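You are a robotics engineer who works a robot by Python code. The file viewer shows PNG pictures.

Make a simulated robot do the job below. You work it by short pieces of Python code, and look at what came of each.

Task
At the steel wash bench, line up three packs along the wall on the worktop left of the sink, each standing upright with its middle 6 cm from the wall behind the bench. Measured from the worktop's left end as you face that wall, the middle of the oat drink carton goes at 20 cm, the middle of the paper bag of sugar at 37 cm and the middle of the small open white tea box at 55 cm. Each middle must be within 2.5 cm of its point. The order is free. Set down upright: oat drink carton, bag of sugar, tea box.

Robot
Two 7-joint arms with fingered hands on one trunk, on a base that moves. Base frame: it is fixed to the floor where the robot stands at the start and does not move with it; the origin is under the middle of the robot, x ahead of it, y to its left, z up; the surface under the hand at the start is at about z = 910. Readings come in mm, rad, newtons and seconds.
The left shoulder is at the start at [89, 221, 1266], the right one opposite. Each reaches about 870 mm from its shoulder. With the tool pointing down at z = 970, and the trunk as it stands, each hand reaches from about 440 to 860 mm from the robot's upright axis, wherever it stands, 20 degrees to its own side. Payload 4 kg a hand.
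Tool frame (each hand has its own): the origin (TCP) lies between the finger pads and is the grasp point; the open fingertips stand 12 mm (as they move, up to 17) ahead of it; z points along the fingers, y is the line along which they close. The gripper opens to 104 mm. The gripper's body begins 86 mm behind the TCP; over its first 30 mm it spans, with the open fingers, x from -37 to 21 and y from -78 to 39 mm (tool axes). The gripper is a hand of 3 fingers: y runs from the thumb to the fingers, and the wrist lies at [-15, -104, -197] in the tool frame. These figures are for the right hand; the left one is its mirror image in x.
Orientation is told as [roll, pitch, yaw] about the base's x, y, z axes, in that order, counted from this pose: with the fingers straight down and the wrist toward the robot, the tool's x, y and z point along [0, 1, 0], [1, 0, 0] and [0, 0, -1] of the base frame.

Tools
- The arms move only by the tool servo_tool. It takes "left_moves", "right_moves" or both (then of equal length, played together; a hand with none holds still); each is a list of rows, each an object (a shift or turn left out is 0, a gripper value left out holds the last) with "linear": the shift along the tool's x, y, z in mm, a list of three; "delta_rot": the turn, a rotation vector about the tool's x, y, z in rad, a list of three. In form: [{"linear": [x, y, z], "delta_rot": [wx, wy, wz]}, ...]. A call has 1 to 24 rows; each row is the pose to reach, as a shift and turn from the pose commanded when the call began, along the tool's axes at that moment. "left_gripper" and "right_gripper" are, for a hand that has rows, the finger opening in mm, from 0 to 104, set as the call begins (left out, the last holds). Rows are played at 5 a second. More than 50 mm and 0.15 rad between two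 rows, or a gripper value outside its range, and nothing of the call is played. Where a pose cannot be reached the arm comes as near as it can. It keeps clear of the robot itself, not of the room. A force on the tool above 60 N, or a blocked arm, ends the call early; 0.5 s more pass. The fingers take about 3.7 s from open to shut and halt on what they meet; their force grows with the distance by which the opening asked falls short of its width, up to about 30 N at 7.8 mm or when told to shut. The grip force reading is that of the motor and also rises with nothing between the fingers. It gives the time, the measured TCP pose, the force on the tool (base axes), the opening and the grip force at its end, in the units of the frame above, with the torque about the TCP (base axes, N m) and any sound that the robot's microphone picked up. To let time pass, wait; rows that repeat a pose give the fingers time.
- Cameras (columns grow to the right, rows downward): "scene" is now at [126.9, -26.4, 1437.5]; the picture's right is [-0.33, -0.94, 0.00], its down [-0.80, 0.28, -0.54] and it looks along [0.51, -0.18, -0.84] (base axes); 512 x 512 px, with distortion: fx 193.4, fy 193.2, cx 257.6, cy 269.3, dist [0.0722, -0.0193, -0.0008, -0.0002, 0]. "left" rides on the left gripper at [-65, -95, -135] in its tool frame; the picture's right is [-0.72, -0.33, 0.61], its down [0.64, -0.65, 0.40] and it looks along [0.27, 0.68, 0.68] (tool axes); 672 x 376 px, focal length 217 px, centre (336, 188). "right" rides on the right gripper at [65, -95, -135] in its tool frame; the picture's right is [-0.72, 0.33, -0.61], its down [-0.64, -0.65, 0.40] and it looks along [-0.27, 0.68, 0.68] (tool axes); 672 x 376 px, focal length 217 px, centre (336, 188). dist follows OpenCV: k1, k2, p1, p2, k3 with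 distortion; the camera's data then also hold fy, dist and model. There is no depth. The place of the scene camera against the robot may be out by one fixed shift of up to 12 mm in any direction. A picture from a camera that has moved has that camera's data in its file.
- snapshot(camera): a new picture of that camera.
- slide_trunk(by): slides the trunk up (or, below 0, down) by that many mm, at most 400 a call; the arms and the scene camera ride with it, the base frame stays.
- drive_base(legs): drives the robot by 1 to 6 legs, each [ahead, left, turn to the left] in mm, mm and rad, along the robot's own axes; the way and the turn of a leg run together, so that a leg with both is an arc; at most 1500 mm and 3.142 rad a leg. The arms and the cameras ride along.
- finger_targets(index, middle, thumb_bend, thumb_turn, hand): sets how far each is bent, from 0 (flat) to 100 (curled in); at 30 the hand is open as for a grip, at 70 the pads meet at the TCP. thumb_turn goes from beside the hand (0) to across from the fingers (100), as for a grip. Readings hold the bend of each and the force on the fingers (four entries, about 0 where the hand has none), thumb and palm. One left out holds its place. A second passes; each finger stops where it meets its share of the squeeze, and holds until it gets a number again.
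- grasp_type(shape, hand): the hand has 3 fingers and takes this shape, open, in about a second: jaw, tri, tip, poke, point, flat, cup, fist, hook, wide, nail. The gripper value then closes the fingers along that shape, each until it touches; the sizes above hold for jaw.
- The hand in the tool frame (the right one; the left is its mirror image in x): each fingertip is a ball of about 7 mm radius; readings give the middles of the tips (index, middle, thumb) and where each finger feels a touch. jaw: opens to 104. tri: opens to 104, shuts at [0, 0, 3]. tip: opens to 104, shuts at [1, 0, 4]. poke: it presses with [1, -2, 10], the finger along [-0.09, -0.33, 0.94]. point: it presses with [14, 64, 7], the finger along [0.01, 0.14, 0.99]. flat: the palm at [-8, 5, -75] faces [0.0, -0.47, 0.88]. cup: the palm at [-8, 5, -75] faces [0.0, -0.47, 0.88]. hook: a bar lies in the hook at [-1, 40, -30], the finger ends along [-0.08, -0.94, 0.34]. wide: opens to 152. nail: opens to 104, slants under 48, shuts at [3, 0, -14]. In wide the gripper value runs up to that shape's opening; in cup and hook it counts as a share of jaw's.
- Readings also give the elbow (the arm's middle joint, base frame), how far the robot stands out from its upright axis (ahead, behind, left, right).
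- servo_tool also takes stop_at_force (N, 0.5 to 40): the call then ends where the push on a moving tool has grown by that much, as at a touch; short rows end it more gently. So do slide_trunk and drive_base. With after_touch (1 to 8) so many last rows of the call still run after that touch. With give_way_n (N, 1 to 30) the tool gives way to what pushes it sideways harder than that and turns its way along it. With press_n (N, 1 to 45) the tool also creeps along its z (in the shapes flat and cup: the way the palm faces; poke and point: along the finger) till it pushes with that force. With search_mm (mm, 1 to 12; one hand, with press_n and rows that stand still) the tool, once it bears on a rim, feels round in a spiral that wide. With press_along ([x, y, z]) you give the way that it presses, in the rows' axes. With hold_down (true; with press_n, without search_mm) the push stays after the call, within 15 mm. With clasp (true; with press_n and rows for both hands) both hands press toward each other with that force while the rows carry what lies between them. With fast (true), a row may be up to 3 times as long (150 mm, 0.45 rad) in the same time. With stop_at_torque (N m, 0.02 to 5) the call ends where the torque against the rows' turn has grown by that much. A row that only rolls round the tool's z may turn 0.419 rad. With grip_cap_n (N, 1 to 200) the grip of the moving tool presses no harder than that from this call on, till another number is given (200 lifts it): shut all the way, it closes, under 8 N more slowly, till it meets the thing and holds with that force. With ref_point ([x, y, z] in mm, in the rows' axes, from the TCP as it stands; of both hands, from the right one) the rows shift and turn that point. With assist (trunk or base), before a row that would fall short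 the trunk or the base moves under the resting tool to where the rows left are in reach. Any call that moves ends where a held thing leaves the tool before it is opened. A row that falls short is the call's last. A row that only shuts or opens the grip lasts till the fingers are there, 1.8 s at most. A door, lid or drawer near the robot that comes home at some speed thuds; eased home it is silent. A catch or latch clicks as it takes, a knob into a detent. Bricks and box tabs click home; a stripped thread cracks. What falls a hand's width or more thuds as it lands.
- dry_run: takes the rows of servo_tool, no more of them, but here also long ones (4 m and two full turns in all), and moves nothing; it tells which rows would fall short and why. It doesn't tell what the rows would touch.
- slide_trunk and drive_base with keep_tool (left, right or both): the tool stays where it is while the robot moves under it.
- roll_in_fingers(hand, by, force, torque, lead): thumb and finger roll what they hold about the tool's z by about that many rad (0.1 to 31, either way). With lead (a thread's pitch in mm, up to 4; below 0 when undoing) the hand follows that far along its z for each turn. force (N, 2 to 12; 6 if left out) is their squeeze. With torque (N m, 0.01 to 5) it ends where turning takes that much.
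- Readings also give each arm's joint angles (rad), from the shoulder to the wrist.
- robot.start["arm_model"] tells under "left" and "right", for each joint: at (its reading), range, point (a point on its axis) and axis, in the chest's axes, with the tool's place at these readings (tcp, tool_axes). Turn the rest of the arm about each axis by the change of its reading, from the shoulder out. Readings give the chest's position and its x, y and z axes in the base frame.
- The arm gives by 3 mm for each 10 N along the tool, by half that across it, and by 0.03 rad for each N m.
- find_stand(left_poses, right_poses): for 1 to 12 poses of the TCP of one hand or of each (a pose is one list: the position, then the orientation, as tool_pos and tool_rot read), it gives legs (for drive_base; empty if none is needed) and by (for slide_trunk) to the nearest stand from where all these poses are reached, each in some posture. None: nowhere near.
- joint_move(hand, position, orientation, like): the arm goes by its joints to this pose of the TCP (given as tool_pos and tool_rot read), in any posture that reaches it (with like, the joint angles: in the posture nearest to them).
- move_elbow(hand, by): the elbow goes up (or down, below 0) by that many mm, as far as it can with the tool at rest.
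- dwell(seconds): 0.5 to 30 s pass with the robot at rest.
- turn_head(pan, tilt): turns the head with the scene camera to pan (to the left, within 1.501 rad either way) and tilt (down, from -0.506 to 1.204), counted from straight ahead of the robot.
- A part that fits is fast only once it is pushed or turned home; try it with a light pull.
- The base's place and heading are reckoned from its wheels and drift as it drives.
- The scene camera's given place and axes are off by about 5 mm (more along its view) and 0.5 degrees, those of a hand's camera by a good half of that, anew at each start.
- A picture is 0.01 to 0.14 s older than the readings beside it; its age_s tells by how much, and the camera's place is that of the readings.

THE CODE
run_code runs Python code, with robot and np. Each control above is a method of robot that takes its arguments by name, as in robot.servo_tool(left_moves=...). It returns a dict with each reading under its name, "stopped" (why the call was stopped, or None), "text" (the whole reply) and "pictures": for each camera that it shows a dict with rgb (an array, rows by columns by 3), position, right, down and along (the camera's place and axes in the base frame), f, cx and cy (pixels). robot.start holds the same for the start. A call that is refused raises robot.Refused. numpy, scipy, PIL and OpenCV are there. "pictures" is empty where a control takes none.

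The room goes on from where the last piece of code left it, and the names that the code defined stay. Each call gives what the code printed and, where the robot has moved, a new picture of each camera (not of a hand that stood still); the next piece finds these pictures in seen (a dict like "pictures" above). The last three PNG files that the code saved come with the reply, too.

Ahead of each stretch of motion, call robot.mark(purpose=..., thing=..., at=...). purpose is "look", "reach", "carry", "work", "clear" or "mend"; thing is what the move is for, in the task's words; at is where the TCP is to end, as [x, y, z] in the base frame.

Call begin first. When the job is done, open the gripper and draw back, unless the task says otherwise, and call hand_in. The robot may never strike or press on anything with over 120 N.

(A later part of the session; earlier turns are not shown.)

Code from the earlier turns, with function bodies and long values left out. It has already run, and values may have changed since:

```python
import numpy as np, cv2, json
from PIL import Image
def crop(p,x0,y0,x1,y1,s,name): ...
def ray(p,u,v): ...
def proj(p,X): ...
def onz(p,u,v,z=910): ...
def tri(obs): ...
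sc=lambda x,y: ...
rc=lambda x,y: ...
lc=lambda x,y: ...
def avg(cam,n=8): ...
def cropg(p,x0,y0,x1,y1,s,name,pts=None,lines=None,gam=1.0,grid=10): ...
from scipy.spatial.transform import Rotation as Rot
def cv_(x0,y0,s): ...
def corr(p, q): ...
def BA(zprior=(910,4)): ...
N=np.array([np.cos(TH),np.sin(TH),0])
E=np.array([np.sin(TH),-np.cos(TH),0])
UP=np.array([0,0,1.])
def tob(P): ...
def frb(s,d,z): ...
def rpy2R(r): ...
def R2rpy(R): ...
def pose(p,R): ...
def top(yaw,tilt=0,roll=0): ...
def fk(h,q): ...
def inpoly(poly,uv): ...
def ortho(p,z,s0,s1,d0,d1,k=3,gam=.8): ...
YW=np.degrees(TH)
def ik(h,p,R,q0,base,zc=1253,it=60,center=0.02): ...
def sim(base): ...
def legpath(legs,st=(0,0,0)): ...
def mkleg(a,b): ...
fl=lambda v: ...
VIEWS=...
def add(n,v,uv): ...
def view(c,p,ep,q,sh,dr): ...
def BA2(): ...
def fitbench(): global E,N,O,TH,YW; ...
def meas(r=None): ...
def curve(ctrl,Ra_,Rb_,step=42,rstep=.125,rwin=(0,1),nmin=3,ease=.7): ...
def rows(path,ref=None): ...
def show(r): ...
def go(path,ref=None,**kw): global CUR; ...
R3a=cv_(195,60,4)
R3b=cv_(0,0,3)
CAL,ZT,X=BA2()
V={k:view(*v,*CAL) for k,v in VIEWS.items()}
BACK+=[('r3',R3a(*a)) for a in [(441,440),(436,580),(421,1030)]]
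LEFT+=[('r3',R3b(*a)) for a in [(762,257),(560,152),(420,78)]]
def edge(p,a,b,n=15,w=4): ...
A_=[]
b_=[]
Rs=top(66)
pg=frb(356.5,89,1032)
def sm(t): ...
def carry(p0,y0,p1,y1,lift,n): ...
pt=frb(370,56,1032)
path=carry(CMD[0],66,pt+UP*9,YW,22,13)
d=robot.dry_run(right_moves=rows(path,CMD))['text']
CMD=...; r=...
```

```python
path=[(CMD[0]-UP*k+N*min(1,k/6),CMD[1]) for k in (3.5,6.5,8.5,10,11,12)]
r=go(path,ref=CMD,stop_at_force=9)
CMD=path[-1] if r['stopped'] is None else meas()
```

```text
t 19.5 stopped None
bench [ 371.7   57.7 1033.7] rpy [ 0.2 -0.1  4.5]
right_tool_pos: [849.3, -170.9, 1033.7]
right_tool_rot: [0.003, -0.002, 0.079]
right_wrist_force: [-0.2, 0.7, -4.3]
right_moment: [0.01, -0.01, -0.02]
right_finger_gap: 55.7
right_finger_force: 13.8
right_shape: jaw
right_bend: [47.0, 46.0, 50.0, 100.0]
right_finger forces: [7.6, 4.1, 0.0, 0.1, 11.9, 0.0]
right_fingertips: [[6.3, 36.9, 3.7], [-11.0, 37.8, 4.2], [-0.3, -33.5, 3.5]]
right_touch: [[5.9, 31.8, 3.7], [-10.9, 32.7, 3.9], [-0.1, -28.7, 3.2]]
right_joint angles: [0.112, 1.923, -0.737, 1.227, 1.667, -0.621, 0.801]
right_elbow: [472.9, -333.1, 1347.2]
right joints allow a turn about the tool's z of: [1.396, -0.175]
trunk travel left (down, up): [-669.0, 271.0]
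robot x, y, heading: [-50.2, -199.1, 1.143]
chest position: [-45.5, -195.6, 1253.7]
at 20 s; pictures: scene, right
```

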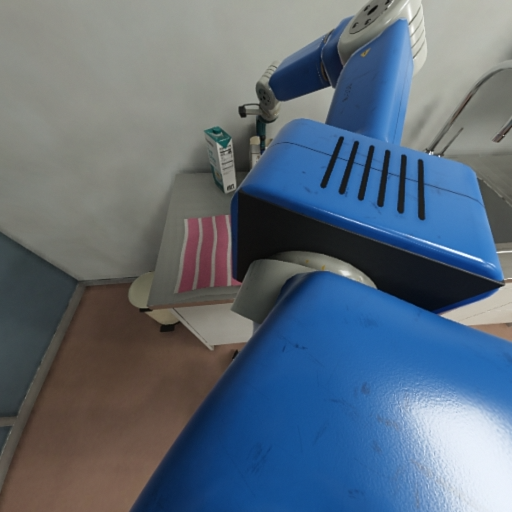

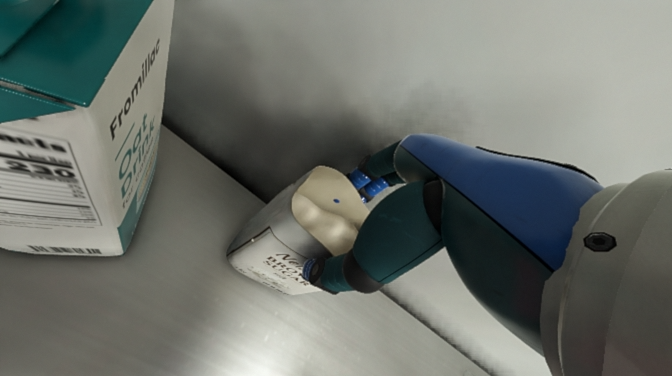

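```python
robot.mark(purpose="clear",thing="paper bag of sugar",at=fl((CMD[0]+UP*50).round()))
path=[(CMD[0]-UP*.5,CMD[1])]*3
r=go(path,ref=CMD,right_gripper=74);CMD=path[-1]
Rc=top(-55.4);pc=frb(217,98,1142)
path=curve([CMD[0],CMD[0]+UP*132,pc+UP*25,pc],CMD[1],Rc,step=32,rwin=(.2,.95))
for p,R in path: print(tob(p).round(),round(np.degrees(R2rpy(R)[2])),'thumb',tob(p+R@[0,-45,10]).round())
print(robot.dry_run(right_moves=rows(path+[(frb(217,98,1082),Rc),(frb(210,85,1105),top(-25)),(frb(200,56,1105),top(YW)),(frb(200,56,1082),top(YW))],CMD))['text'])
```

```text
t 22.1 stopped None
bench [ 370.9   55.3 1029.6] rpy [ 0.2 -0.1  4.5]
right_tool_pos: [851.6, -169.9, 1029.6]
right_tool_rot: [0.003, -0.002, 0.079]
right_wrist_force: [-0.4, -0.5, 0.3]
right_mean force: [0.05, -0.05, -0.02]
right_moment: [-0.03, 0.03, -0.02]
right_finger_gap: 75.1
right_finger_force: 0.0
right_shape: jaw
right_bend: [41.0, 41.0, 41.0, 99.0]
right_finger forces: [0.1, 0.0, 0.1, 0.1, 0.0, 0.1]
right_fingertips: [[6.0, 43.5, 4.8], [-11.2, 43.5, 4.4], [-0.1, -45.0, 3.6]]
right_joint angles: [0.117, 1.904, -0.733, 1.213, 1.653, -0.628, 0.798]
right_elbow: [475.1, -332.6, 1344.1]
right joints allow a turn about the tool's z of: [1.396, -0.175]
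trunk travel left (down, up): [-669.0, 271.0]
robot x, y, heading: [-50.2, -199.2, 1.143]
chest position: [-45.9, -195.5, 1253.8]
[ 370.   55. 1037.] 5 thumb [ 370.  100. 1027.]
[ 369.   55. 1058.] 5 thumb [ 369.  100. 1048.]
[ 365.   56. 1088.] 3 thumb [ 364.  101. 1078.]
[ 357.   59. 1116.] -3 thumb [ 351.  103. 1106.]
[ 347.   62. 1135.] -10 thumb [ 335.  105. 1125.]
[ 334.   65. 1149.] -17 thumb [ 317.  107. 1139.]
[ 318.   70. 1159.] -24 thumb [ 296.  109. 1149.]
[ 301.   75. 1163.] -31 thumb [ 274.  111. 1153.]
[ 282.   80. 1164.] -38 thumb [ 251.  113. 1154.]
[ 262.   85. 1164.] -45 thumb [ 227.  114. 1154.]
[ 236.   93. 1160.] -52 thumb [ 198.  117. 1150.]
[ 220.   97. 1150.] -55 thumb [ 181.  120. 1140.]
[ 217.   98. 1142.] -55 thumb [ 178.  121. 1132.]
every row is in reach
right fingertips at the last pose, as now bent (base frame): [[879.0, 8.0, 1081.0], [881.0, -9.0, 1081.0], [791.0, -5.0, 1082.0]]
at 22 s; pictures: scene, right
```

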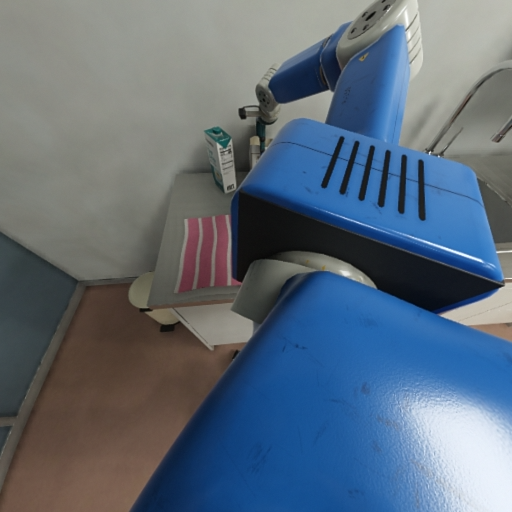

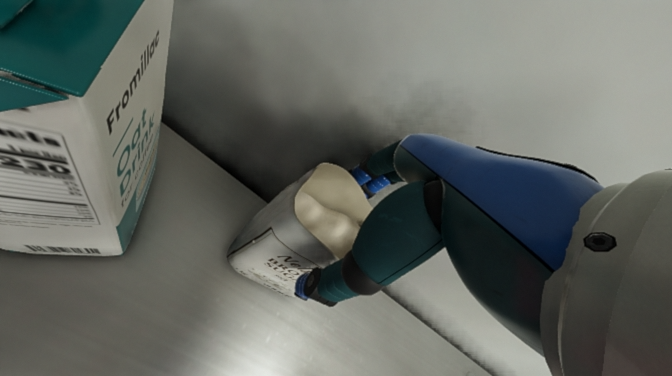

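```python
robot.mark(purpose="reach",thing="oat drink carton",at=fl(frb(217,98,1080).round()))
r=go(path,ref=CMD);CMD=path[-1]
A4=avg('right',4);V['r4']=view('right',A4,1,*CAL)
cropg(V['r4'],120,120,440,376,3,'a.png',pts=list(X.values()),gam=.6,grid=20)
```

```text
t 25.2 stopped None
bench [ 220.   100.  1147.3] rpy [ -0.2  -0.1 -55.3]
right_tool_pos: [795.0, -23.1, 1147.3]
right_tool_rot: [-0.003, -0.002, -0.966]
right_wrist_force: [0.5, -0.1, -0.4]
right_moment: [-0.02, 0.0, -0.02]
right_finger_gap: 75.1
right_finger_force: 0.1
right_shape: jaw
right_bend: [41.0, 41.0, 41.0, 99.0]
right_finger forces: [0.0, 0.1, 0.1, 0.0, 0.0, 0.0]
right_fingertips: [[6.0, 43.5, 4.8], [-11.2, 43.5, 4.4], [-0.1, -45.0, 3.6]]
right_joint angles: [0.993, 1.325, -0.572, 0.929, 0.663, -1.974, 1.651]
right_elbow: [509.6, -177.4, 1267.9]
right joints allow a turn about the tool's z of: [0.349, -2.618]
trunk travel left (down, up): [-669.0, 271.0]
robot x, y, heading: [-50.1, -199.1, 1.143]
chest position: [-46.0, -195.1, 1253.8]
at 25 s; pictures: scene, right, a.png
```

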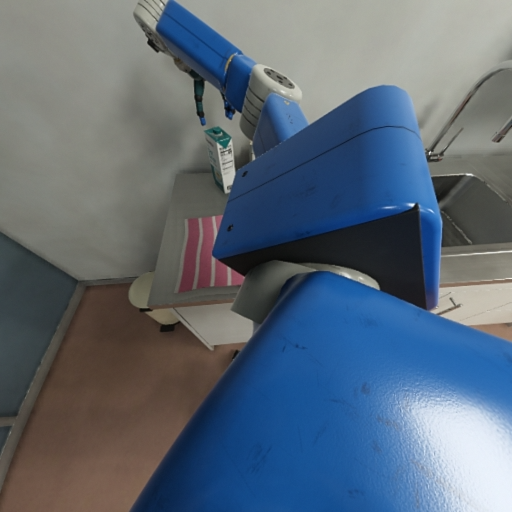

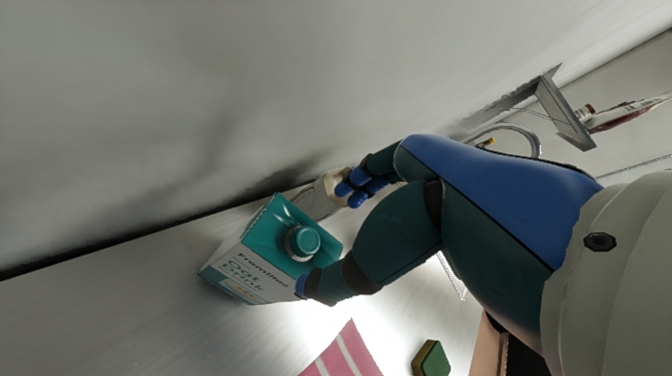

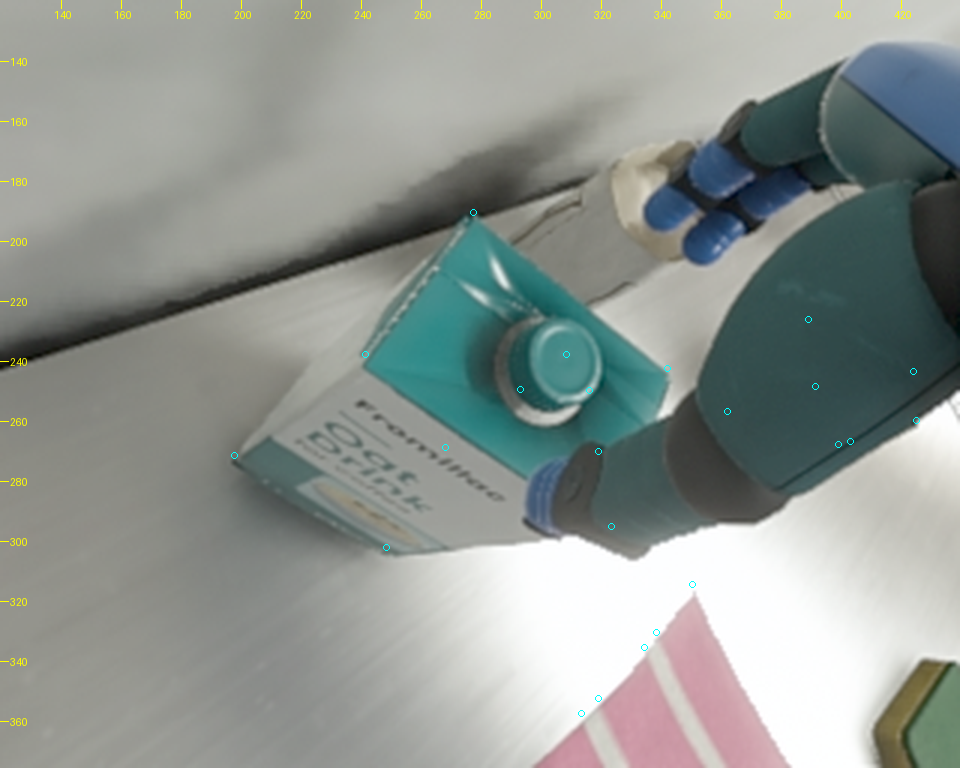

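```python
R4=cv_(120,120,3)
cs=[tob(onz(V['r4'],*R4(*a),1103)) for a in [(471,213),(363,365),(671,374)]];print(np.round(cs,1),(cs[1]+cs[2])/2,tob(onz(V['r4'],*R4(565,360),1119)))
print([tob(onz(V['r4'],*R4(*a),ZT)).round(1) for a in [(2,372),(200,305),(400,240),(560,190)]])
def ond(p,u,v,dd):
    o,d=ray(p,u,v);return tob(o+d*(dd-tob(o)[1])/(-d@N))
for uv in [(545,75),(562,63)]:print('shelf',ond(V['r4'],*uv,-8).round())
cropg(V['r4'],420,30,672,200,4,'a.png',gam=.7,grid=20)
```

```text
[[ 218.8   46.1 1103. ]
 [ 169.4   76.7 1103. ]
 [ 264.1  124.7 1103. ]] [ 216.776  100.702 1103.   ] [ 215.141  100.689 1119.   ]
[array([112. ,   3.1, 910.8]), array([183.3,   1.2, 910.8]), array([290.3,  -0.1, 910.8]), array([422.3,  -0.3, 910.8])]
shelf [1328.   -8. 1388.]
shelf [1257.   -8. 1431.]
at 25 s; pictures: a.png
```

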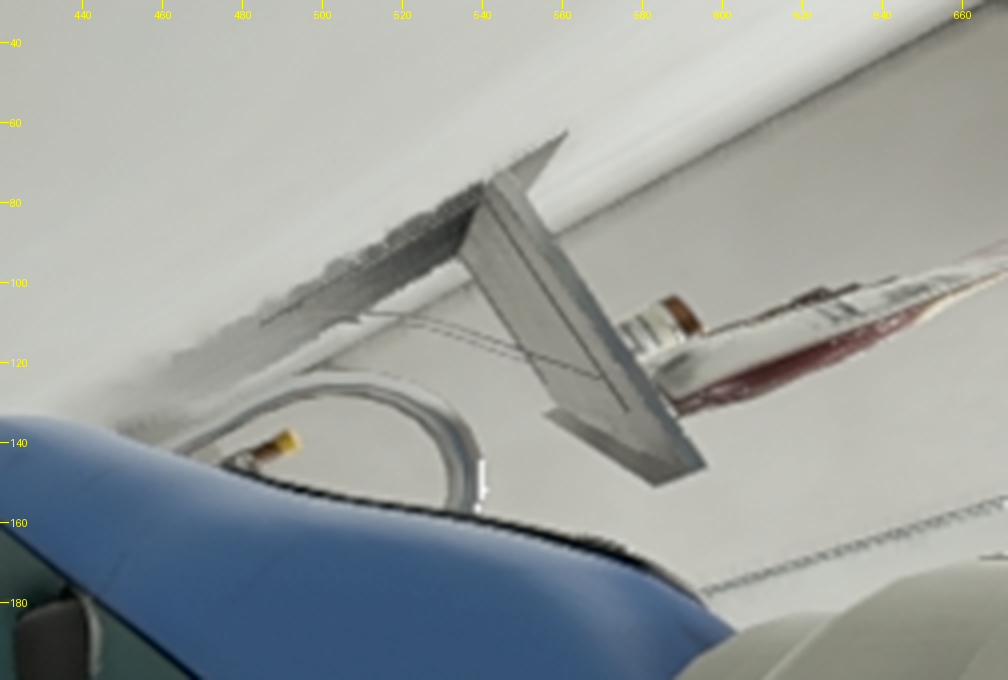

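```python
pg=frb(217.3,99.5,1081);Rc=top(-55.6);M=meas()
path=curve([M[0],pg+UP*40,pg],M[1],Rc,step=22)
r=go(path,ref=M,right_gripper=82);CMD=path[-1]
if r['stopped'] is None and np.linalg.norm(r['right_wrist_force'])<3 and max(r['right_finger forces'])<1 and np.linalg.norm((meas()[0]-pg)[:2])<5:
    r=go([CMD]*2,ref=CMD,right_gripper=0,grip_cap_n=17)
```

```text
t 26.8 stopped None
bench [ 215.9   98.4 1078.8] rpy [  0.4   0.  -55.7]
right_tool_pos: [796.3, -18.8, 1078.8]
right_tool_rot: [0.007, 0.0, -0.973]
right_wrist_force: [-0.1, 0.5, 0.3]
right_moment: [-0.06, -0.02, 0.0]
right_finger_gap: 82.4
right_finger_force: 0.0
right_shape: jaw
right_bend: [38.0, 39.0, 38.0, 99.0]
right_finger forces: [0.1, 0.1, 0.0, 0.1, 0.0, 0.1]
right_fingertips: [[5.8, 47.7, 4.4], [-11.3, 47.6, 4.8], [-0.5, -49.0, 3.0]]
right_joint angles: [0.855, 1.279, -0.538, 0.953, 0.681, -1.888, 1.747]
right_elbow: [509.4, -180.3, 1236.3]
right joints allow a turn about the tool's z of: [0.349, -2.618]
trunk travel left (down, up): [-669.0, 271.0]
robot x, y, heading: [-50.2, -199.2, 1.143]
chest position: [-46.4, -195.4, 1253.9]
t 28.8 stopped None
bench [ 215.7   97.4 1079.5] rpy [  0.4   0.  -55.9]
right_tool_pos: [797.2, -18.6, 1079.5]
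right_tool_rot: [0.007, 0.0, -0.975]
right_wrist_force: [0.5, -1.9, 0.3]
right_mean force: [0.35, -0.2, 0.12]
right_moment: [0.0, 0.01, 0.0]
right_finger_gap: 53.2
right_finger_force: 17.5
right_shape: jaw
right_bend: [49.0, 49.0, 50.0, 100.0]
right_finger forces: [10.1, 6.3, 0.0, 0.1, 15.3, 0.0]
right_fingertips: [[6.0, 34.4, 3.5], [-11.1, 34.8, 3.8], [0.2, -34.4, 2.9]]
right_touch: [[6.4, 29.7, 3.8], [-10.4, 30.2, 3.9], [-0.1, -30.5, 2.2]]
right_joint angles: [0.853, 1.281, -0.538, 0.955, 0.681, -1.888, 1.749]
right_elbow: [508.5, -179.0, 1236.2]
right joints allow a turn about the tool's z of: [0.349, -2.618]
trunk travel left (down, up): [-669.0, 271.0]
robot x, y, heading: [-50.2, -199.2, 1.143]
chest position: [-46.1, -195.8, 1253.9]
at 29 s; pictures: scene, right
```

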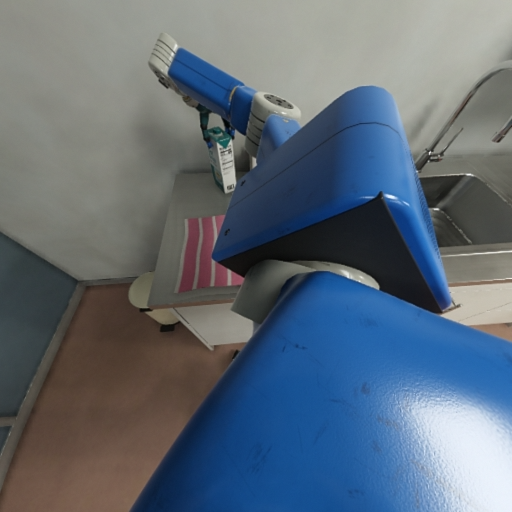

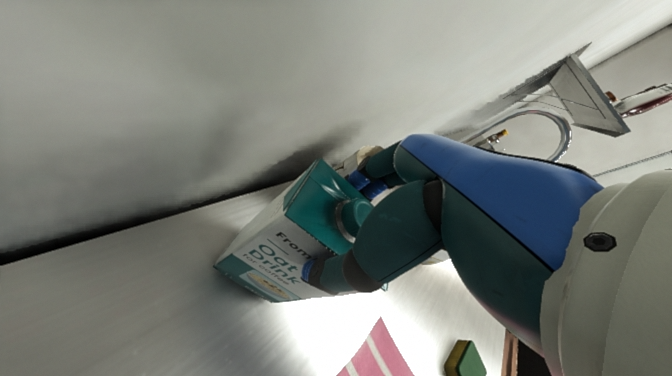

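```python
M=meas();ZG=M[0][2];pt=frb(197.5,53,ZG)
path=carry(M[0],-55.8,pt+UP*8,YW,22,13)
robot.mark(purpose="carry",thing="oat drink carton",at=fl(pt.round()))
r=go(path,ref=(M[0],CMD[1]));CMD=path[-1]
```

```text
t 32.5 stopped None
bench [ 197.6   54.6 1086.8] rpy [ 0.1 -0.1  4.5]
right_tool_pos: [838.5, 2.9, 1086.8]
right_tool_rot: [0.002, -0.002, 0.079]
right_wrist_force: [-0.1, 0.2, -8.5]
right_moment: [-0.02, -0.02, 0.0]
right_finger_gap: 52.4
right_finger_force: 17.4
right_shape: jaw
right_bend: [49.0, 49.0, 50.0, 100.0]
right_finger forces: [9.7, 6.3, 0.0, 0.1, 16.0, 0.0]
right_fingertips: [[6.0, 34.4, 3.5], [-10.7, 34.2, 4.7], [0.2, -34.4, 2.9]]
right_touch: [[5.4, 29.0, 3.4], [-11.3, 29.0, 3.8], [0.5, -29.6, 3.0]]
right_joint angles: [0.604, 1.475, -0.422, 1.11, 0.991, -1.248, 0.867]
right_elbow: [508.5, -249.9, 1254.7]
right joints allow a turn about the tool's z of: [1.047, -1.222]
trunk travel left (down, up): [-669.0, 271.0]
robot x, y, heading: [-50.1, -199.1, 1.143]
chest position: [-43.8, -196.1, 1253.8]
at 32 s; pictures: scene, right
```

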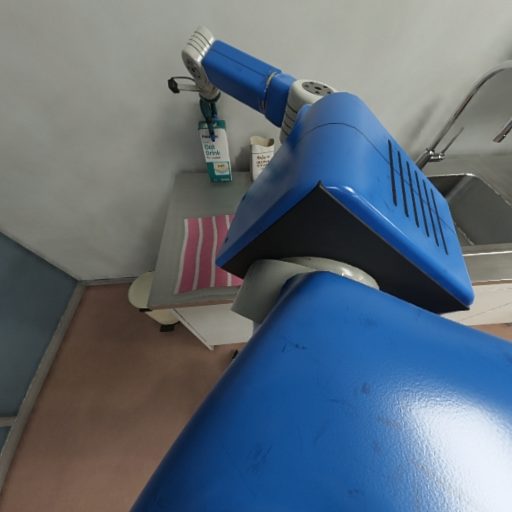

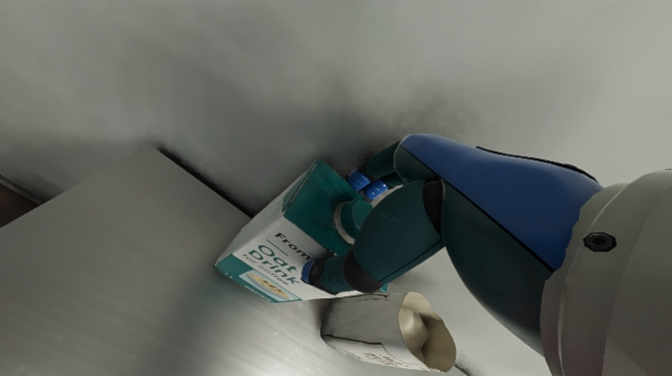

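```python
A5=avg('right',4);V['r5']=view('right',A5,1,*CAL)
eL=np.array([tob(onz(V['r5'],*uv,ZT)) for uv in edge(V['r5'],(3,227),(35,208),5)]);eB=np.array([tob(onz(V['r5'],*uv,ZT)) for uv in edge(V['r5'],(162,152),(245,214),6,3)])
print(eL.round(1),eB.round(1))
Image.fromarray(ortho(V['r5'],ZT,-60,220,-60,160,4,gam=.6)).save('a.png')
if abs(eL[:,0].mean())<5 and abs(eB[:,1].mean())<4:
    path=[(CMD[0]-UP*k,CMD[1]) for k in (3,5.5,7.5,8.8,9.6)]
    r=go(path,ref=CMD,stop_at_force=10)
    CMD=path[-1] if r['stopped'] is None else meas()
```

```text
[[  0.5 137.2 910.8]
 [  0.6 132.2 910.8]
 [  0.5 126.9 910.8]
 [  0.5 121.4 910.8]
 [  0.3 115.6 910.8]] [[ 17.6   2.2 910.8]
 [ 41.2   2.1 910.8]
 [ 65.8   1.9 910.8]
 [ 91.7   2.1 910.8]
 [118.9   1.9 910.8]
 [147.4   1.9 910.8]]
t 33.8 stopped None
bench [ 197.1   55.1 1079. ] rpy [ 0.1 -0.2  4.5]
right_tool_pos: [837.9, 3.3, 1079.0]
right_tool_rot: [0.002, -0.004, 0.079]
right_wrist_force: [-0.2, -0.1, -5.8]
right_moment: [0.02, 0.04, 0.0]
right_finger_gap: 52.3
right_finger_force: 17.7
right_shape: jaw
right_bend: [49.0, 49.0, 50.0, 100.0]
right_finger forces: [9.9, 6.5, 0.0, 0.1, 16.1, 0.0]
right_fingertips: [[6.0, 34.4, 3.5], [-10.7, 34.2, 4.7], [0.2, -34.4, 2.9]]
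right_touch: [[6.2, 28.5, 3.7], [-11.2, 28.8, 4.0], [0.6, -29.7, 3.0]]
right_joint angles: [0.593, 1.466, -0.424, 1.108, 0.986, -1.234, 0.876]
right_elbow: [505.1, -247.3, 1248.9]
right joints allow a turn about the tool's z of: [1.047, -1.222]
trunk travel left (down, up): [-669.0, 271.0]
robot x, y, heading: [-50.1, -199.1, 1.143]
chest position: [-44.1, -195.1, 1253.2]
at 34 s; pictures: scene, right, a.png
```

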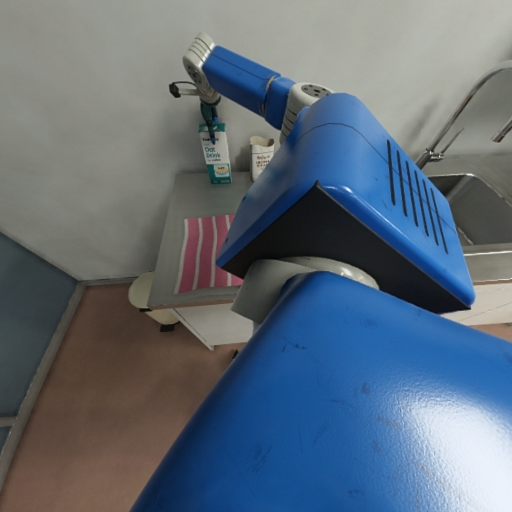

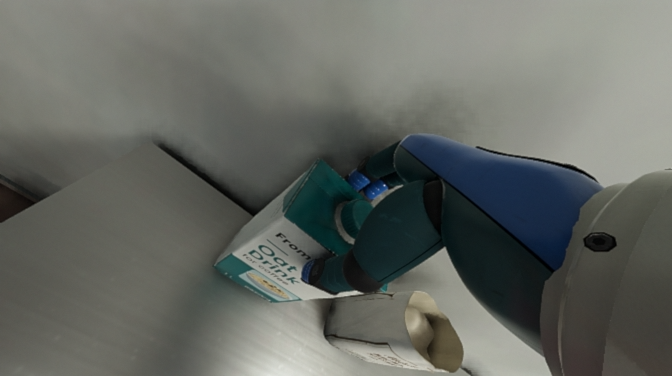

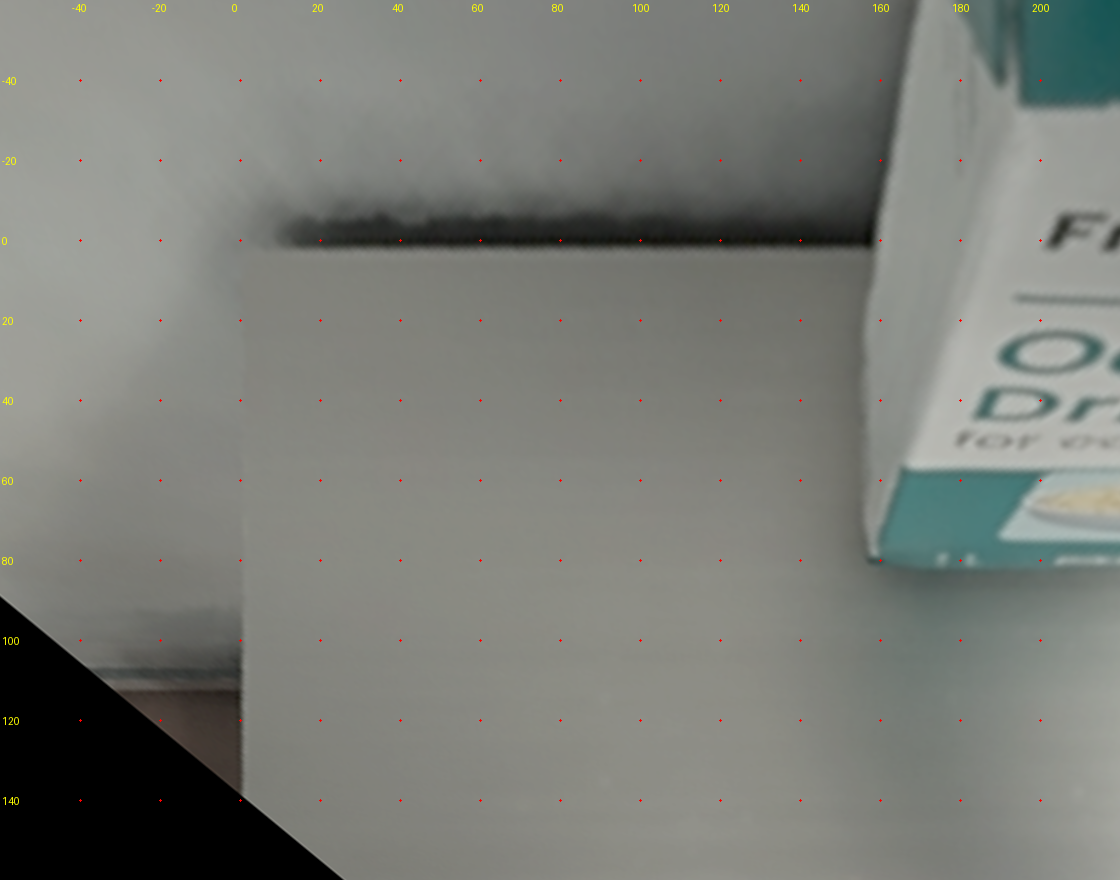

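```python
robot.mark(purpose="clear",thing="oat drink carton",at=fl((CMD[0]+UP*55).round()))
path=[(CMD[0]-UP*1.0,CMD[1])]*3
r=go(path,ref=CMD,right_gripper=73);CMD=(meas()[0],path[-1][1])
Rt=top(-36);ptt=frb(542,232,1035)
path=curve([CMD[0],CMD[0]+UP*60,CMD[0]+UP*78+E*30-N*10,frb(450,200,1150),ptt+UP*45,ptt],CMD[1],Rt,step=40,rwin=(.18,.92))
for p,R in path: print(tob(p).round(),round(np.degrees(R2rpy(R)[2])),'fingers',tob(p+R@[0,44,12]).round())
print(robot.dry_run(right_moves=rows(path+[(frb(542,232,972),Rt),(frb(546,150,1000),top(-15)),(frb(550,54,1000),top(YW)),(frb(550,54,970),top(YW))],CMD))['text'])
```

```text
t 35.6 stopped None
bench [ 197.3   54.3 1078.5] rpy [ 0.2 -0.4  4.5]
right_tool_pos: [838.7, 3.2, 1078.5]
right_tool_rot: [0.003, -0.007, 0.078]
right_wrist_force: [-2.7, -1.2, -0.2]
right_mean force: [-0.39, 0.07, 0.05]
right_moment: [0.02, -0.1, -0.04]
right_finger_gap: 74.5
right_finger_force: 0.1
right_shape: jaw
right_bend: [42.0, 42.0, 41.0, 99.0]
right_finger forces: [0.0, 1.8, 0.0, 0.1, 0.1, 0.0]
right_fingertips: [[6.2, 44.6, 3.6], [-12.2, 43.3, 4.2], [-0.2, -45.3, 3.5]]
right_touch: [-, [-10.2, 67.1, -37.5], -]
right_joint angles: [0.597, 1.457, -0.428, 1.094, 0.979, -1.225, 0.871]
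right_elbow: [506.8, -250.9, 1246.1]
right joints allow a turn about the tool's z of: [0.873, -1.047]
trunk travel left (down, up): [-669.0, 271.0]
robot x, y, heading: [-50.2, -199.2, 1.143]
chest position: [-47.9, -196.3, 1253.0]
[ 197.   54. 1090.] 5 fingers [ 197.   10. 1078.]
[ 199.   55. 1115.] 5 fingers [ 199.   11. 1103.]
[ 214.   60. 1148.] 5 fingers [ 214.   16. 1136.]
[ 248.   78. 1153.] 3 fingers [ 250.   34. 1141.]
[ 282.   98. 1154.] 0 fingers [ 286.   54. 1142.]
[ 315.  118. 1154.] -5 fingers [ 323.   75. 1142.]
[ 349.  138. 1153.] -10 fingers [ 360.   96. 1141.]
[ 382.  158. 1151.] -15 fingers [ 397.  117. 1139.]
[ 416.  177. 1146.] -20 fingers [ 434.  137. 1134.]
[ 450.  195. 1138.] -25 fingers [ 472.  157. 1126.]
[ 483.  211. 1124.] -30 fingers [ 507.  175. 1112.]
[ 512.  222. 1101.] -34 fingers [ 539.  187. 1089.]
[ 534.  229. 1070.] -36 fingers [ 563.  196. 1058.]
[ 541.  232. 1046.] -36 fingers [ 570.  198. 1034.]
[ 542.  232. 1035.] -36 fingers [ 571.  199. 1023.]
every row is in reach
right fingertips at the last pose, as now bent (base frame): [[910.0, -339.0, 962.0], [910.0, -356.0, 962.0], [822.0, -351.0, 963.0]]
at 36 s; pictures: scene, right
```

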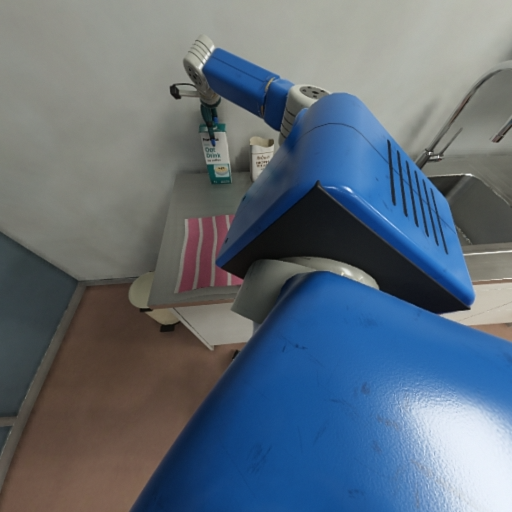

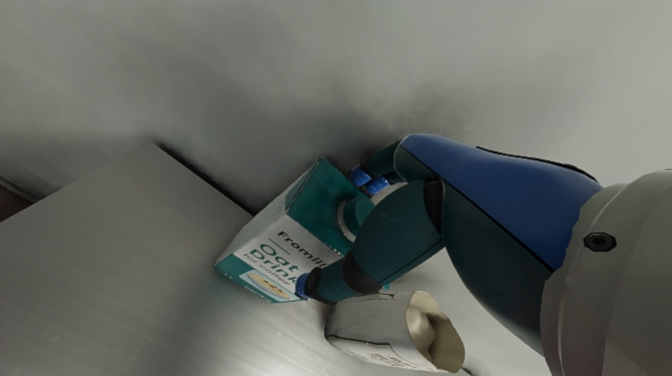

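```python
b=CMD[0]-N*4
path=curve([b,b+UP*66,b+UP*80+E*30-N*10,frb(450,200,1150),ptt+UP*45,ptt],CMD[1],Rt,step=40,rwin=(.18,.92))
path=[(b+UP*2+N*.5,CMD[1])]+path
robot.mark(purpose="reach",thing="small open white tea box",at=fl(frb(542,232,972).round()))
r=go(path,ref=CMD);CMD=path[-1]
A6=avg('right',4);V['r6']=view('right',A6,1,*CAL)
cropg(V['r6'],140,120,440,376,4,'a.png',pts=list(X.values()),gam=.8,grid=20)
```

```text
t 39.1 stopped None
bench [ 541.9  232.5 1030. ] rpy [  0.    0.  -36.1]
right_tool_pos: [688.6, -354.5, 1030.0]
right_tool_rot: [0.0, 0.0, -0.63]
right_wrist_force: [-0.1, -0.3, 0.0]
right_moment: [0.02, 0.03, 0.01]
right_finger_gap: 75.5
right_finger_force: 0.0
right_shape: jaw
right_bend: [42.0, 42.0, 41.0, 99.0]
right_finger forces: [0.1, 0.0, 0.0, 0.0, 0.0, 0.0]
right_fingertips: [[6.2, 44.6, 3.6], [-11.7, 43.9, 4.2], [-0.2, -45.3, 3.5]]
right_joint angles: [0.26, 2.423, -1.419, 1.922, 1.321, -0.532, 1.965]
right_elbow: [386.1, -349.0, 1472.6]
right joints allow a turn about the tool's z of: [2.269, -6.283]
trunk travel left (down, up): [-669.0, 271.0]
robot x, y, heading: [-50.2, -199.2, 1.143]
chest position: [-47.6, -196.8, 1253.5]
at 39 s; pictures: scene, right, a.png
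```

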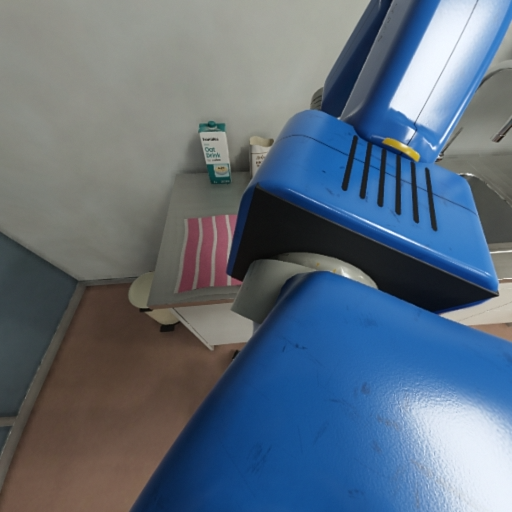

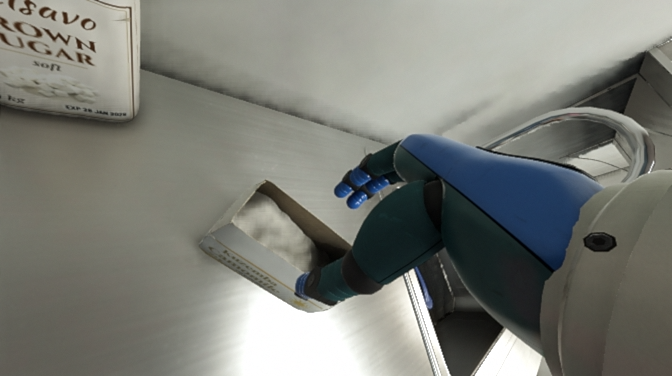

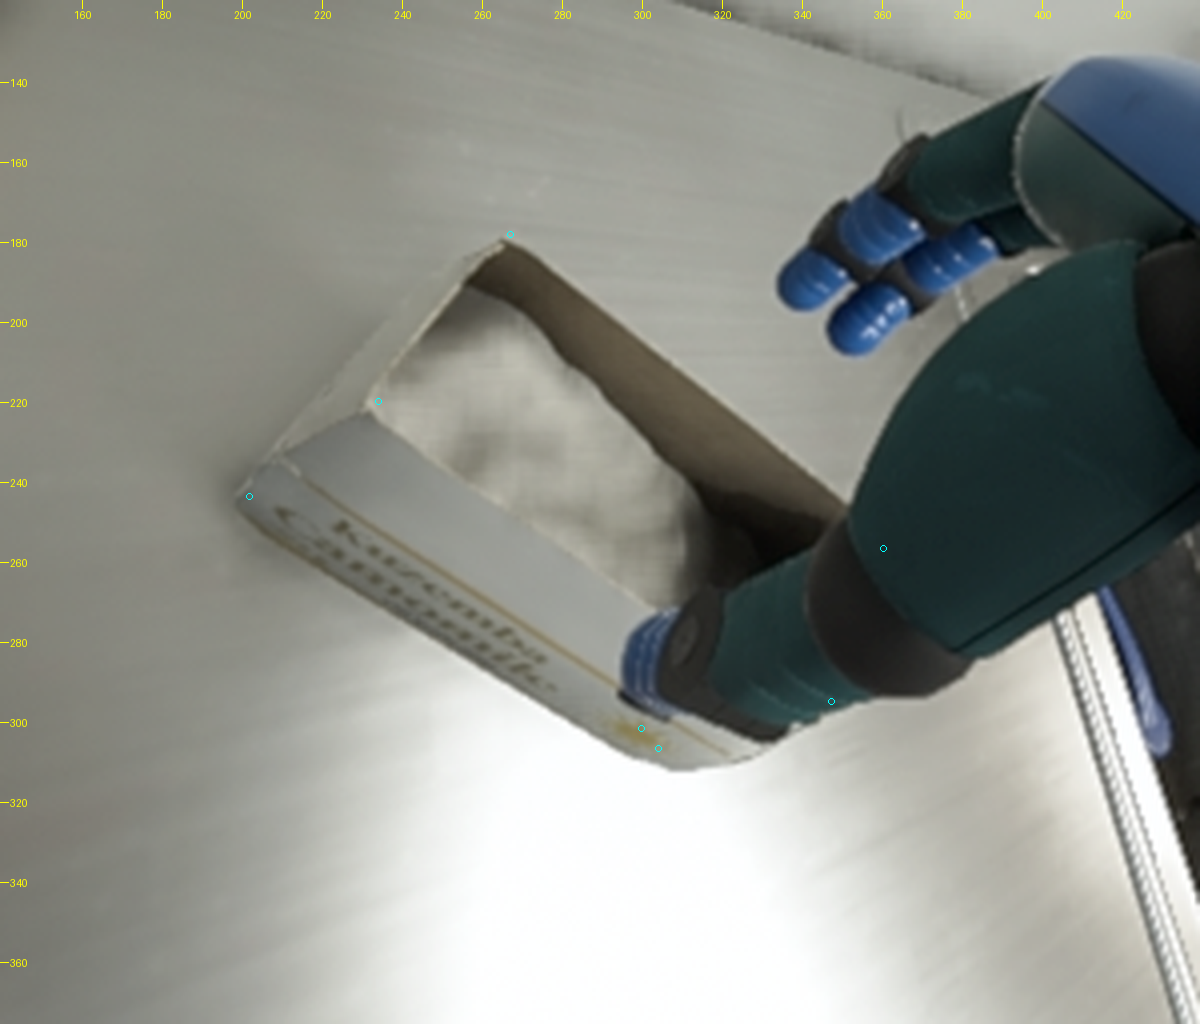

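```python
R6=cv_(140,120,4);M=meas()
for k,a in {'far l':(503,238),'far m':(680,370),'far r':(848,503),'near l':(366,403),'near m':(500,502),'near r':(650,610)}.items():
    P=onz(V['r6'],*R6(*a),992);print(k,tob(P).round(1),(M[1].T@(P-M[0])).round(1))
for k,a in {'bot l':(235,500),'bot m':(430,634),'bot r':(660,768)}.items():
    P=onz(V['r6'],*R6(*a),ZT+2);print(k,tob(P).round(1),(M[1].T@(P-M[0])).round(1))
print(np.array([tob(onz(V['r6'],*uv,ZT)) for uv in edge(V['r6'],(145,69),(370,139),6,3)]).round(1))
print([tob(onz(V['r6'],*uv,ZT+3)).round() for uv in [(5,107),(60,117),(120,123),(137,116)]])
```

```text
far l [510.4 172.9 992. ] [62.7 24.7 38. ]
far m [552.  205.6 992. ] [ 9.8 27.  38. ]
far r [597.6 243.9 992. ] [-49.7  27.6  38. ]
near l [478.9 210.9 992. ] [ 61.9 -24.8  38. ]
near m [502.8 232.6 992. ] [ 29.6 -25.6  38. ]
near r [532.6 259.  992. ] [-10.3 -26.2  38. ]
bot l [470.  210.7 912.8] [ 68.8 -30.3 117.2]
bot m [513.6 251.  912.8] [  9.4 -32.5 117.2]
bot r [574.8 300.4 912.8] [-69.2 -30.1 117.2]
[[418.8   1.4 910.8]
 [462.8   0.8 910.8]
 [517.9   1.2 910.8]
 [589.3   0.9 910.8]
 [685.1   1.1 910.8]
 [820.8   1.  910.8]]
[array([341.,  88., 914.]), array([368.,  89., 914.]), array([405.,  84., 914.]), array([417.,  71., 914.])]
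at 39 s; pictures: none, as the robot has not moved
```

```python
M=(meas()[0],CMD[1]);pg=frb(541.5,232.5,972)
path=curve([M[0],pg],M[1],M[1],step=22)
r=go(path,ref=M);CMD=path[-1]
if r['stopped'] is None and np.linalg.norm(r['right_wrist_force'])<3 and max(r['right_finger forces'])<1 and np.linalg.norm((meas()[0]-pg)[:2])<5:
    r=go([CMD]*2,ref=CMD,right_gripper=0,grip_cap_n=8)
```

```text
t 40.5 stopped None
bench [540.4 233.5 973. ] rpy [  0.    0.  -36.1]
right_tool_pos: [687.5, -353.1, 973.0]
right_tool_rot: [0.0, 0.0, -0.63]
right_wrist_force: [0.0, 0.1, -0.7]
right_moment: [-0.03, 0.01, 0.02]
right_finger_gap: 75.5
right_finger_force: 0.0
right_shape: jaw
right_bend: [42.0, 42.0, 41.0, 99.0]
right_finger forces: [0.0, 0.1, 0.1, 0.0, 0.1, 0.1]
right_fingertips: [[6.2, 44.6, 3.6], [-11.7, 43.9, 4.2], [-0.2, -45.3, 3.5]]
right_joint angles: [0.258, 2.278, -1.456, 1.897, 1.091, -0.548, 2.201]
right_elbow: [415.0, -349.7, 1436.6]
right joints allow a turn about the tool's z of: [2.269, -2.967]
trunk travel left (down, up): [-669.0, 271.0]
robot x, y, heading: [-50.1, -199.1, 1.143]
chest position: [-47.8, -196.9, 1253.5]
t 42.2 stopped None
bench [540.9 234.7 972.7] rpy [  0.    0.  -36.2]
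right_tool_pos: [686.3, -353.7, 972.7]
right_tool_rot: [0.0, 0.0, -0.632]
right_wrist_force: [0.0, 0.8, -0.5]
right_mean force: [0.03, -0.12, 0.11]
right_moment: [0.03, 0.03, -0.01]
right_finger_gap: 56.5
right_finger_force: 7.5
right_shape: jaw
right_bend: [49.0, 48.0, 48.0, 100.0]
right_finger forces: [5.6, 2.0, 0.0, 0.0, 7.4, 0.0]
right_fingertips: [[5.5, 34.4, 4.2], [-11.0, 35.8, 4.4], [0.5, -36.3, 2.5]]
right_touch: [[6.2, 30.2, 3.8], [-11.3, 29.5, 4.6], [-0.3, -29.7, 3.1]]
right_joint angles: [0.258, 2.279, -1.457, 1.899, 1.089, -0.546, 2.203]
right_elbow: [415.8, -351.9, 1438.1]
right joints allow a turn about the tool's z of: [2.269, -2.967]
trunk travel left (down, up): [-669.0, 271.0]
robot x, y, heading: [-50.2, -199.1, 1.143]
chest position: [-47.8, -196.9, 1253.5]
at 42 s; pictures: scene, right
```

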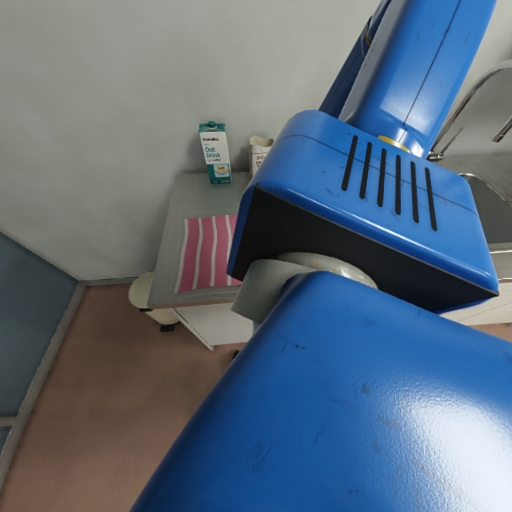

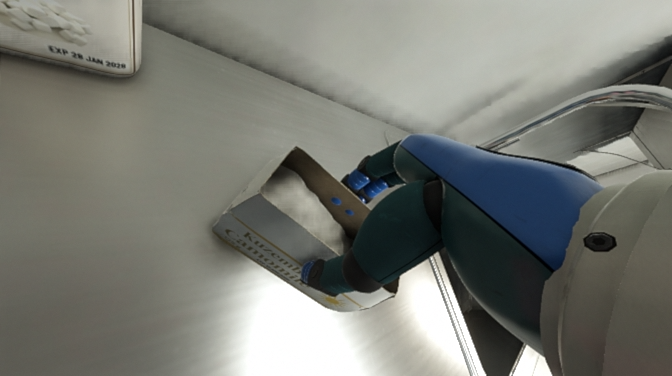

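```python
M=(meas()[0],CMD[1]);ZG=M[0][2];pt=frb(550,56.5,ZG)
path=carry(M[0],-36,pt+UP*9,YW,28,13)
robot.mark(purpose="carry",thing="small open white tea box",at=fl(pt.round()))
r=go(path,ref=M);CMD=path[-1]
```

```text
t 47.1 stopped None
bench [549.6  54.  981.2] rpy [ 0.5 -0.3  4.3]
right_tool_pos: [867.1, -347.9, 981.2]
right_tool_rot: [0.008, -0.005, 0.075]
right_wrist_force: [0.3, -0.6, -1.0]
right_moment: [0.02, 0.01, 0.0]
right_finger_gap: 55.5
right_finger_force: 7.9
right_shape: jaw
right_bend: [49.0, 48.0, 49.0, 100.0]
right_finger forces: [5.9, 1.5, 0.1, 0.0, 7.5, 0.1]
right_fingertips: [[5.5, 34.4, 4.2], [-11.0, 35.8, 4.4], [0.5, -36.3, 2.5]]
right_touch: [[6.0, 30.1, 3.9], [-11.3, 30.1, 4.2], [0.0, -30.2, 3.1]]
right_joint angles: [-0.602, 1.831, -0.452, 0.901, -0.475, 0.407, 2.997]
right_elbow: [468.3, -361.5, 1312.5]
right joints allow a turn about the tool's z of: [0.0, -0.524]
trunk travel left (down, up): [-669.0, 271.0]
robot x, y, heading: [-50.2, -199.1, 1.143]
chest position: [-47.1, -197.3, 1253.8]
at 47 s; pictures: scene, right
```

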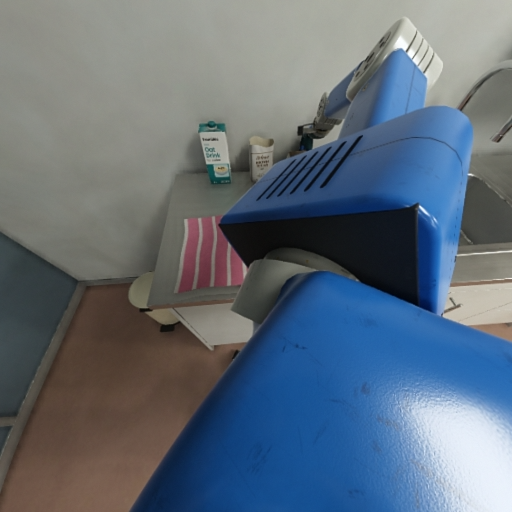

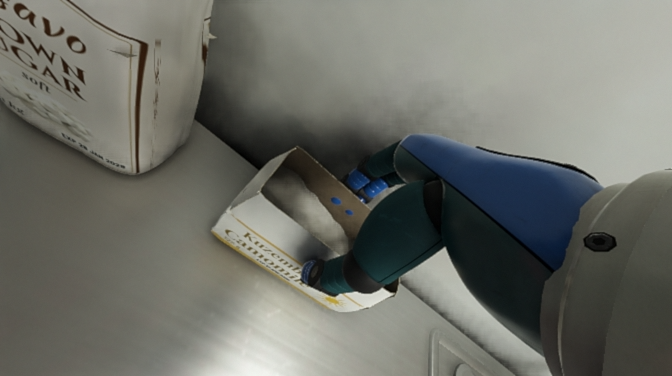

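```python
path=[(CMD[0]-UP*k-N*min(1.5,k/3),CMD[1]) for k in (3,5.5,7.3,8.5,9.3)]
d=robot.dry_run(right_moves=rows(path,CMD))['text'];print(d)
if d.startswith('every row'):
    r=go(path,ref=CMD,stop_at_force=3)
    CMD=path[-1] if r['stopped'] is None else meas()
```

```text
every row is in reach
right fingertips at the last pose, as now bent (base frame): [[900.0, -340.0, 969.0], [902.0, -357.0, 969.0], [830.0, -352.0, 970.0]]
t 49.4 stopped None
bench [552.   56.2 974. ] rpy [ 0.3 -0.1  4.4]
right_tool_pos: [865.1, -350.5, 974.0]
right_tool_rot: [0.005, -0.001, 0.076]
right_wrist_force: [-0.2, -0.3, -2.2]
right_moment: [-0.04, 0.02, 0.03]
right_finger_gap: 55.5
right_finger_force: 8.4
right_shape: jaw
right_bend: [49.0, 48.0, 49.0, 100.0]
right_finger forces: [5.9, 1.5, 0.0, 0.0, 7.7, 0.1]
right_fingertips: [[5.5, 34.4, 4.2], [-11.0, 35.8, 4.4], [0.5, -36.3, 2.5]]
right_touch: [[5.8, 29.8, 4.2], [-10.8, 30.3, 4.2], [0.0, -29.8, 2.9]]
right_joint angles: [-0.578, 1.815, -0.469, 0.906, -0.504, 0.398, 3.009]
right_elbow: [468.9, -363.7, 1315.0]
right joints allow a turn about the tool's z of: [0.0, -0.524]
trunk travel left (down, up): [-669.0, 271.0]
robot x, y, heading: [-50.2, -199.1, 1.143]
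chest position: [-45.7, -196.2, 1252.3]
at 49 s; pictures: scene, right
```

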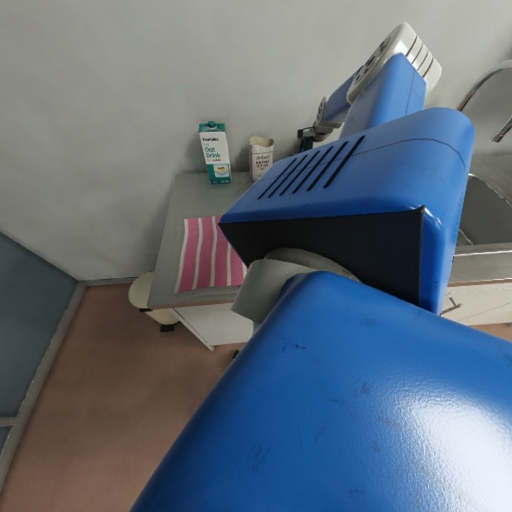

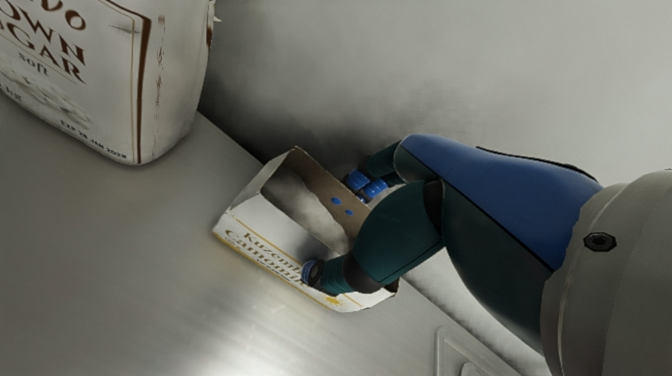

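```python
path=[(CMD[0]-UP*k,CMD[1]) for k in (1.2,2.0)]
r=go(path,ref=CMD);CMD=path[-1]
if meas()[0][2]<973.3 or r['right_wrist_force'][2]>-.3:
    robot.mark(purpose="clear",thing="small open white tea box",at=fl(frb(500,330,1130).round()))
    path=[(CMD[0]-N*k,CMD[1]) for k in (0,0.5,1.5)]
    r=go(path,ref=CMD,right_gripper=70);CMD=path[-1]
b=meas()[0];CMD=(b,CMD[1])
path=curve([b,b+UP*45,b+UP*85-N*15,frb(520,220,1125),frb(500,330,1130)],CMD[1],top(YW),step=36)
print([tob(p).round().tolist() for p,_ in path])
print(robot.dry_run(right_moves=rows(path,CMD))['text'])
```

```text
t 50.2 stopped None
bench [550.8  55.9 971.5] rpy [ 0.2 -0.1  4.4]
right_tool_pos: [865.3, -349.3, 971.5]
right_tool_rot: [0.004, -0.001, 0.076]
right_wrist_force: [-0.2, 1.4, 0.9]
right_moment: [-0.02, 0.01, 0.03]
right_finger_gap: 55.6
right_finger_force: 7.4
right_shape: jaw
right_bend: [49.0, 48.0, 49.0, 100.0]
right_finger forces: [5.9, 1.5, 0.0, 0.0, 7.7, 0.1]
right_fingertips: [[5.5, 34.4, 4.2], [-11.0, 35.8, 4.4], [0.5, -36.3, 2.5]]
right_touch: [[6.0, 29.8, 4.4], [-10.9, 29.7, 4.2], [0.6, -30.0, 1.5]]
right_joint angles: [-0.557, 1.808, -0.48, 0.901, -0.527, 0.403, 3.021]
right_elbow: [469.0, -366.7, 1308.0]
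right joints allow a turn about the tool's z of: [0.0, -0.524]
trunk travel left (down, up): [-669.0, 271.0]
robot x, y, heading: [-50.2, -199.1, 1.143]
chest position: [-46.2, -196.0, 1252.4]
t 51.8 stopped None
bench [550.6  57.5 971.6] rpy [0.2 0.  4.4]
right_tool_pos: [863.7, -349.2, 971.6]
right_tool_rot: [0.004, 0.0, 0.076]
right_wrist_force: [0.2, 0.2, 0.0]
right_moment: [-0.02, 0.01, -0.03]
right_finger_gap: 71.1
right_finger_force: 0.1
right_shape: jaw
right_bend: [43.0, 43.0, 43.0, 99.0]
right_finger forces: [0.1, 0.0, 0.0, 0.0, 0.0, 0.1]
right_fingertips: [[6.1, 41.9, 3.2], [-10.9, 42.2, 3.9], [-0.1, -44.2, 3.0]]
right_joint angles: [-0.571, 1.813, -0.476, 0.909, -0.513, 0.394, 3.016]
right_elbow: [469.8, -363.5, 1310.5]
right joints allow a turn about the tool's z of: [0.0, -0.524]
trunk travel left (down, up): [-669.0, 271.0]
robot x, y, heading: [-50.2, -199.2, 1.143]
chest position: [-46.2, -196.0, 1252.4]
[[551.0, 58.0, 982.0], [551.0, 59.0, 1005.0], [550.0, 67.0, 1040.0], [546.0, 94.0, 1064.0], [540.0, 126.0, 1081.0], [533.0, 158.0, 1096.0], [526.0, 192.0, 1108.0], [519.0, 226.0, 1117.0], [513.0, 261.0, 1124.0], [506.0, 297.0, 1128.0], [502.0, 320.0, 1129.0], [500.0, 330.0, 1130.0]]
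right hand would fall short: row 8, 9, 10, 11, 12 (row 8: joint 2 at its end (1 is at the shoulder); short by 30.0 mm and 0.0 rad; another posture of the arm reaches the last pose; with assist the robot looks for a place from which the rows are in reach)
right fingertips at the last pose, as now bent (base frame): [[629.0, -311.0, 1125.0], [631.0, -328.0, 1125.0], [544.0, -324.0, 1126.0]]
at 52 s; pictures: scene, right
```

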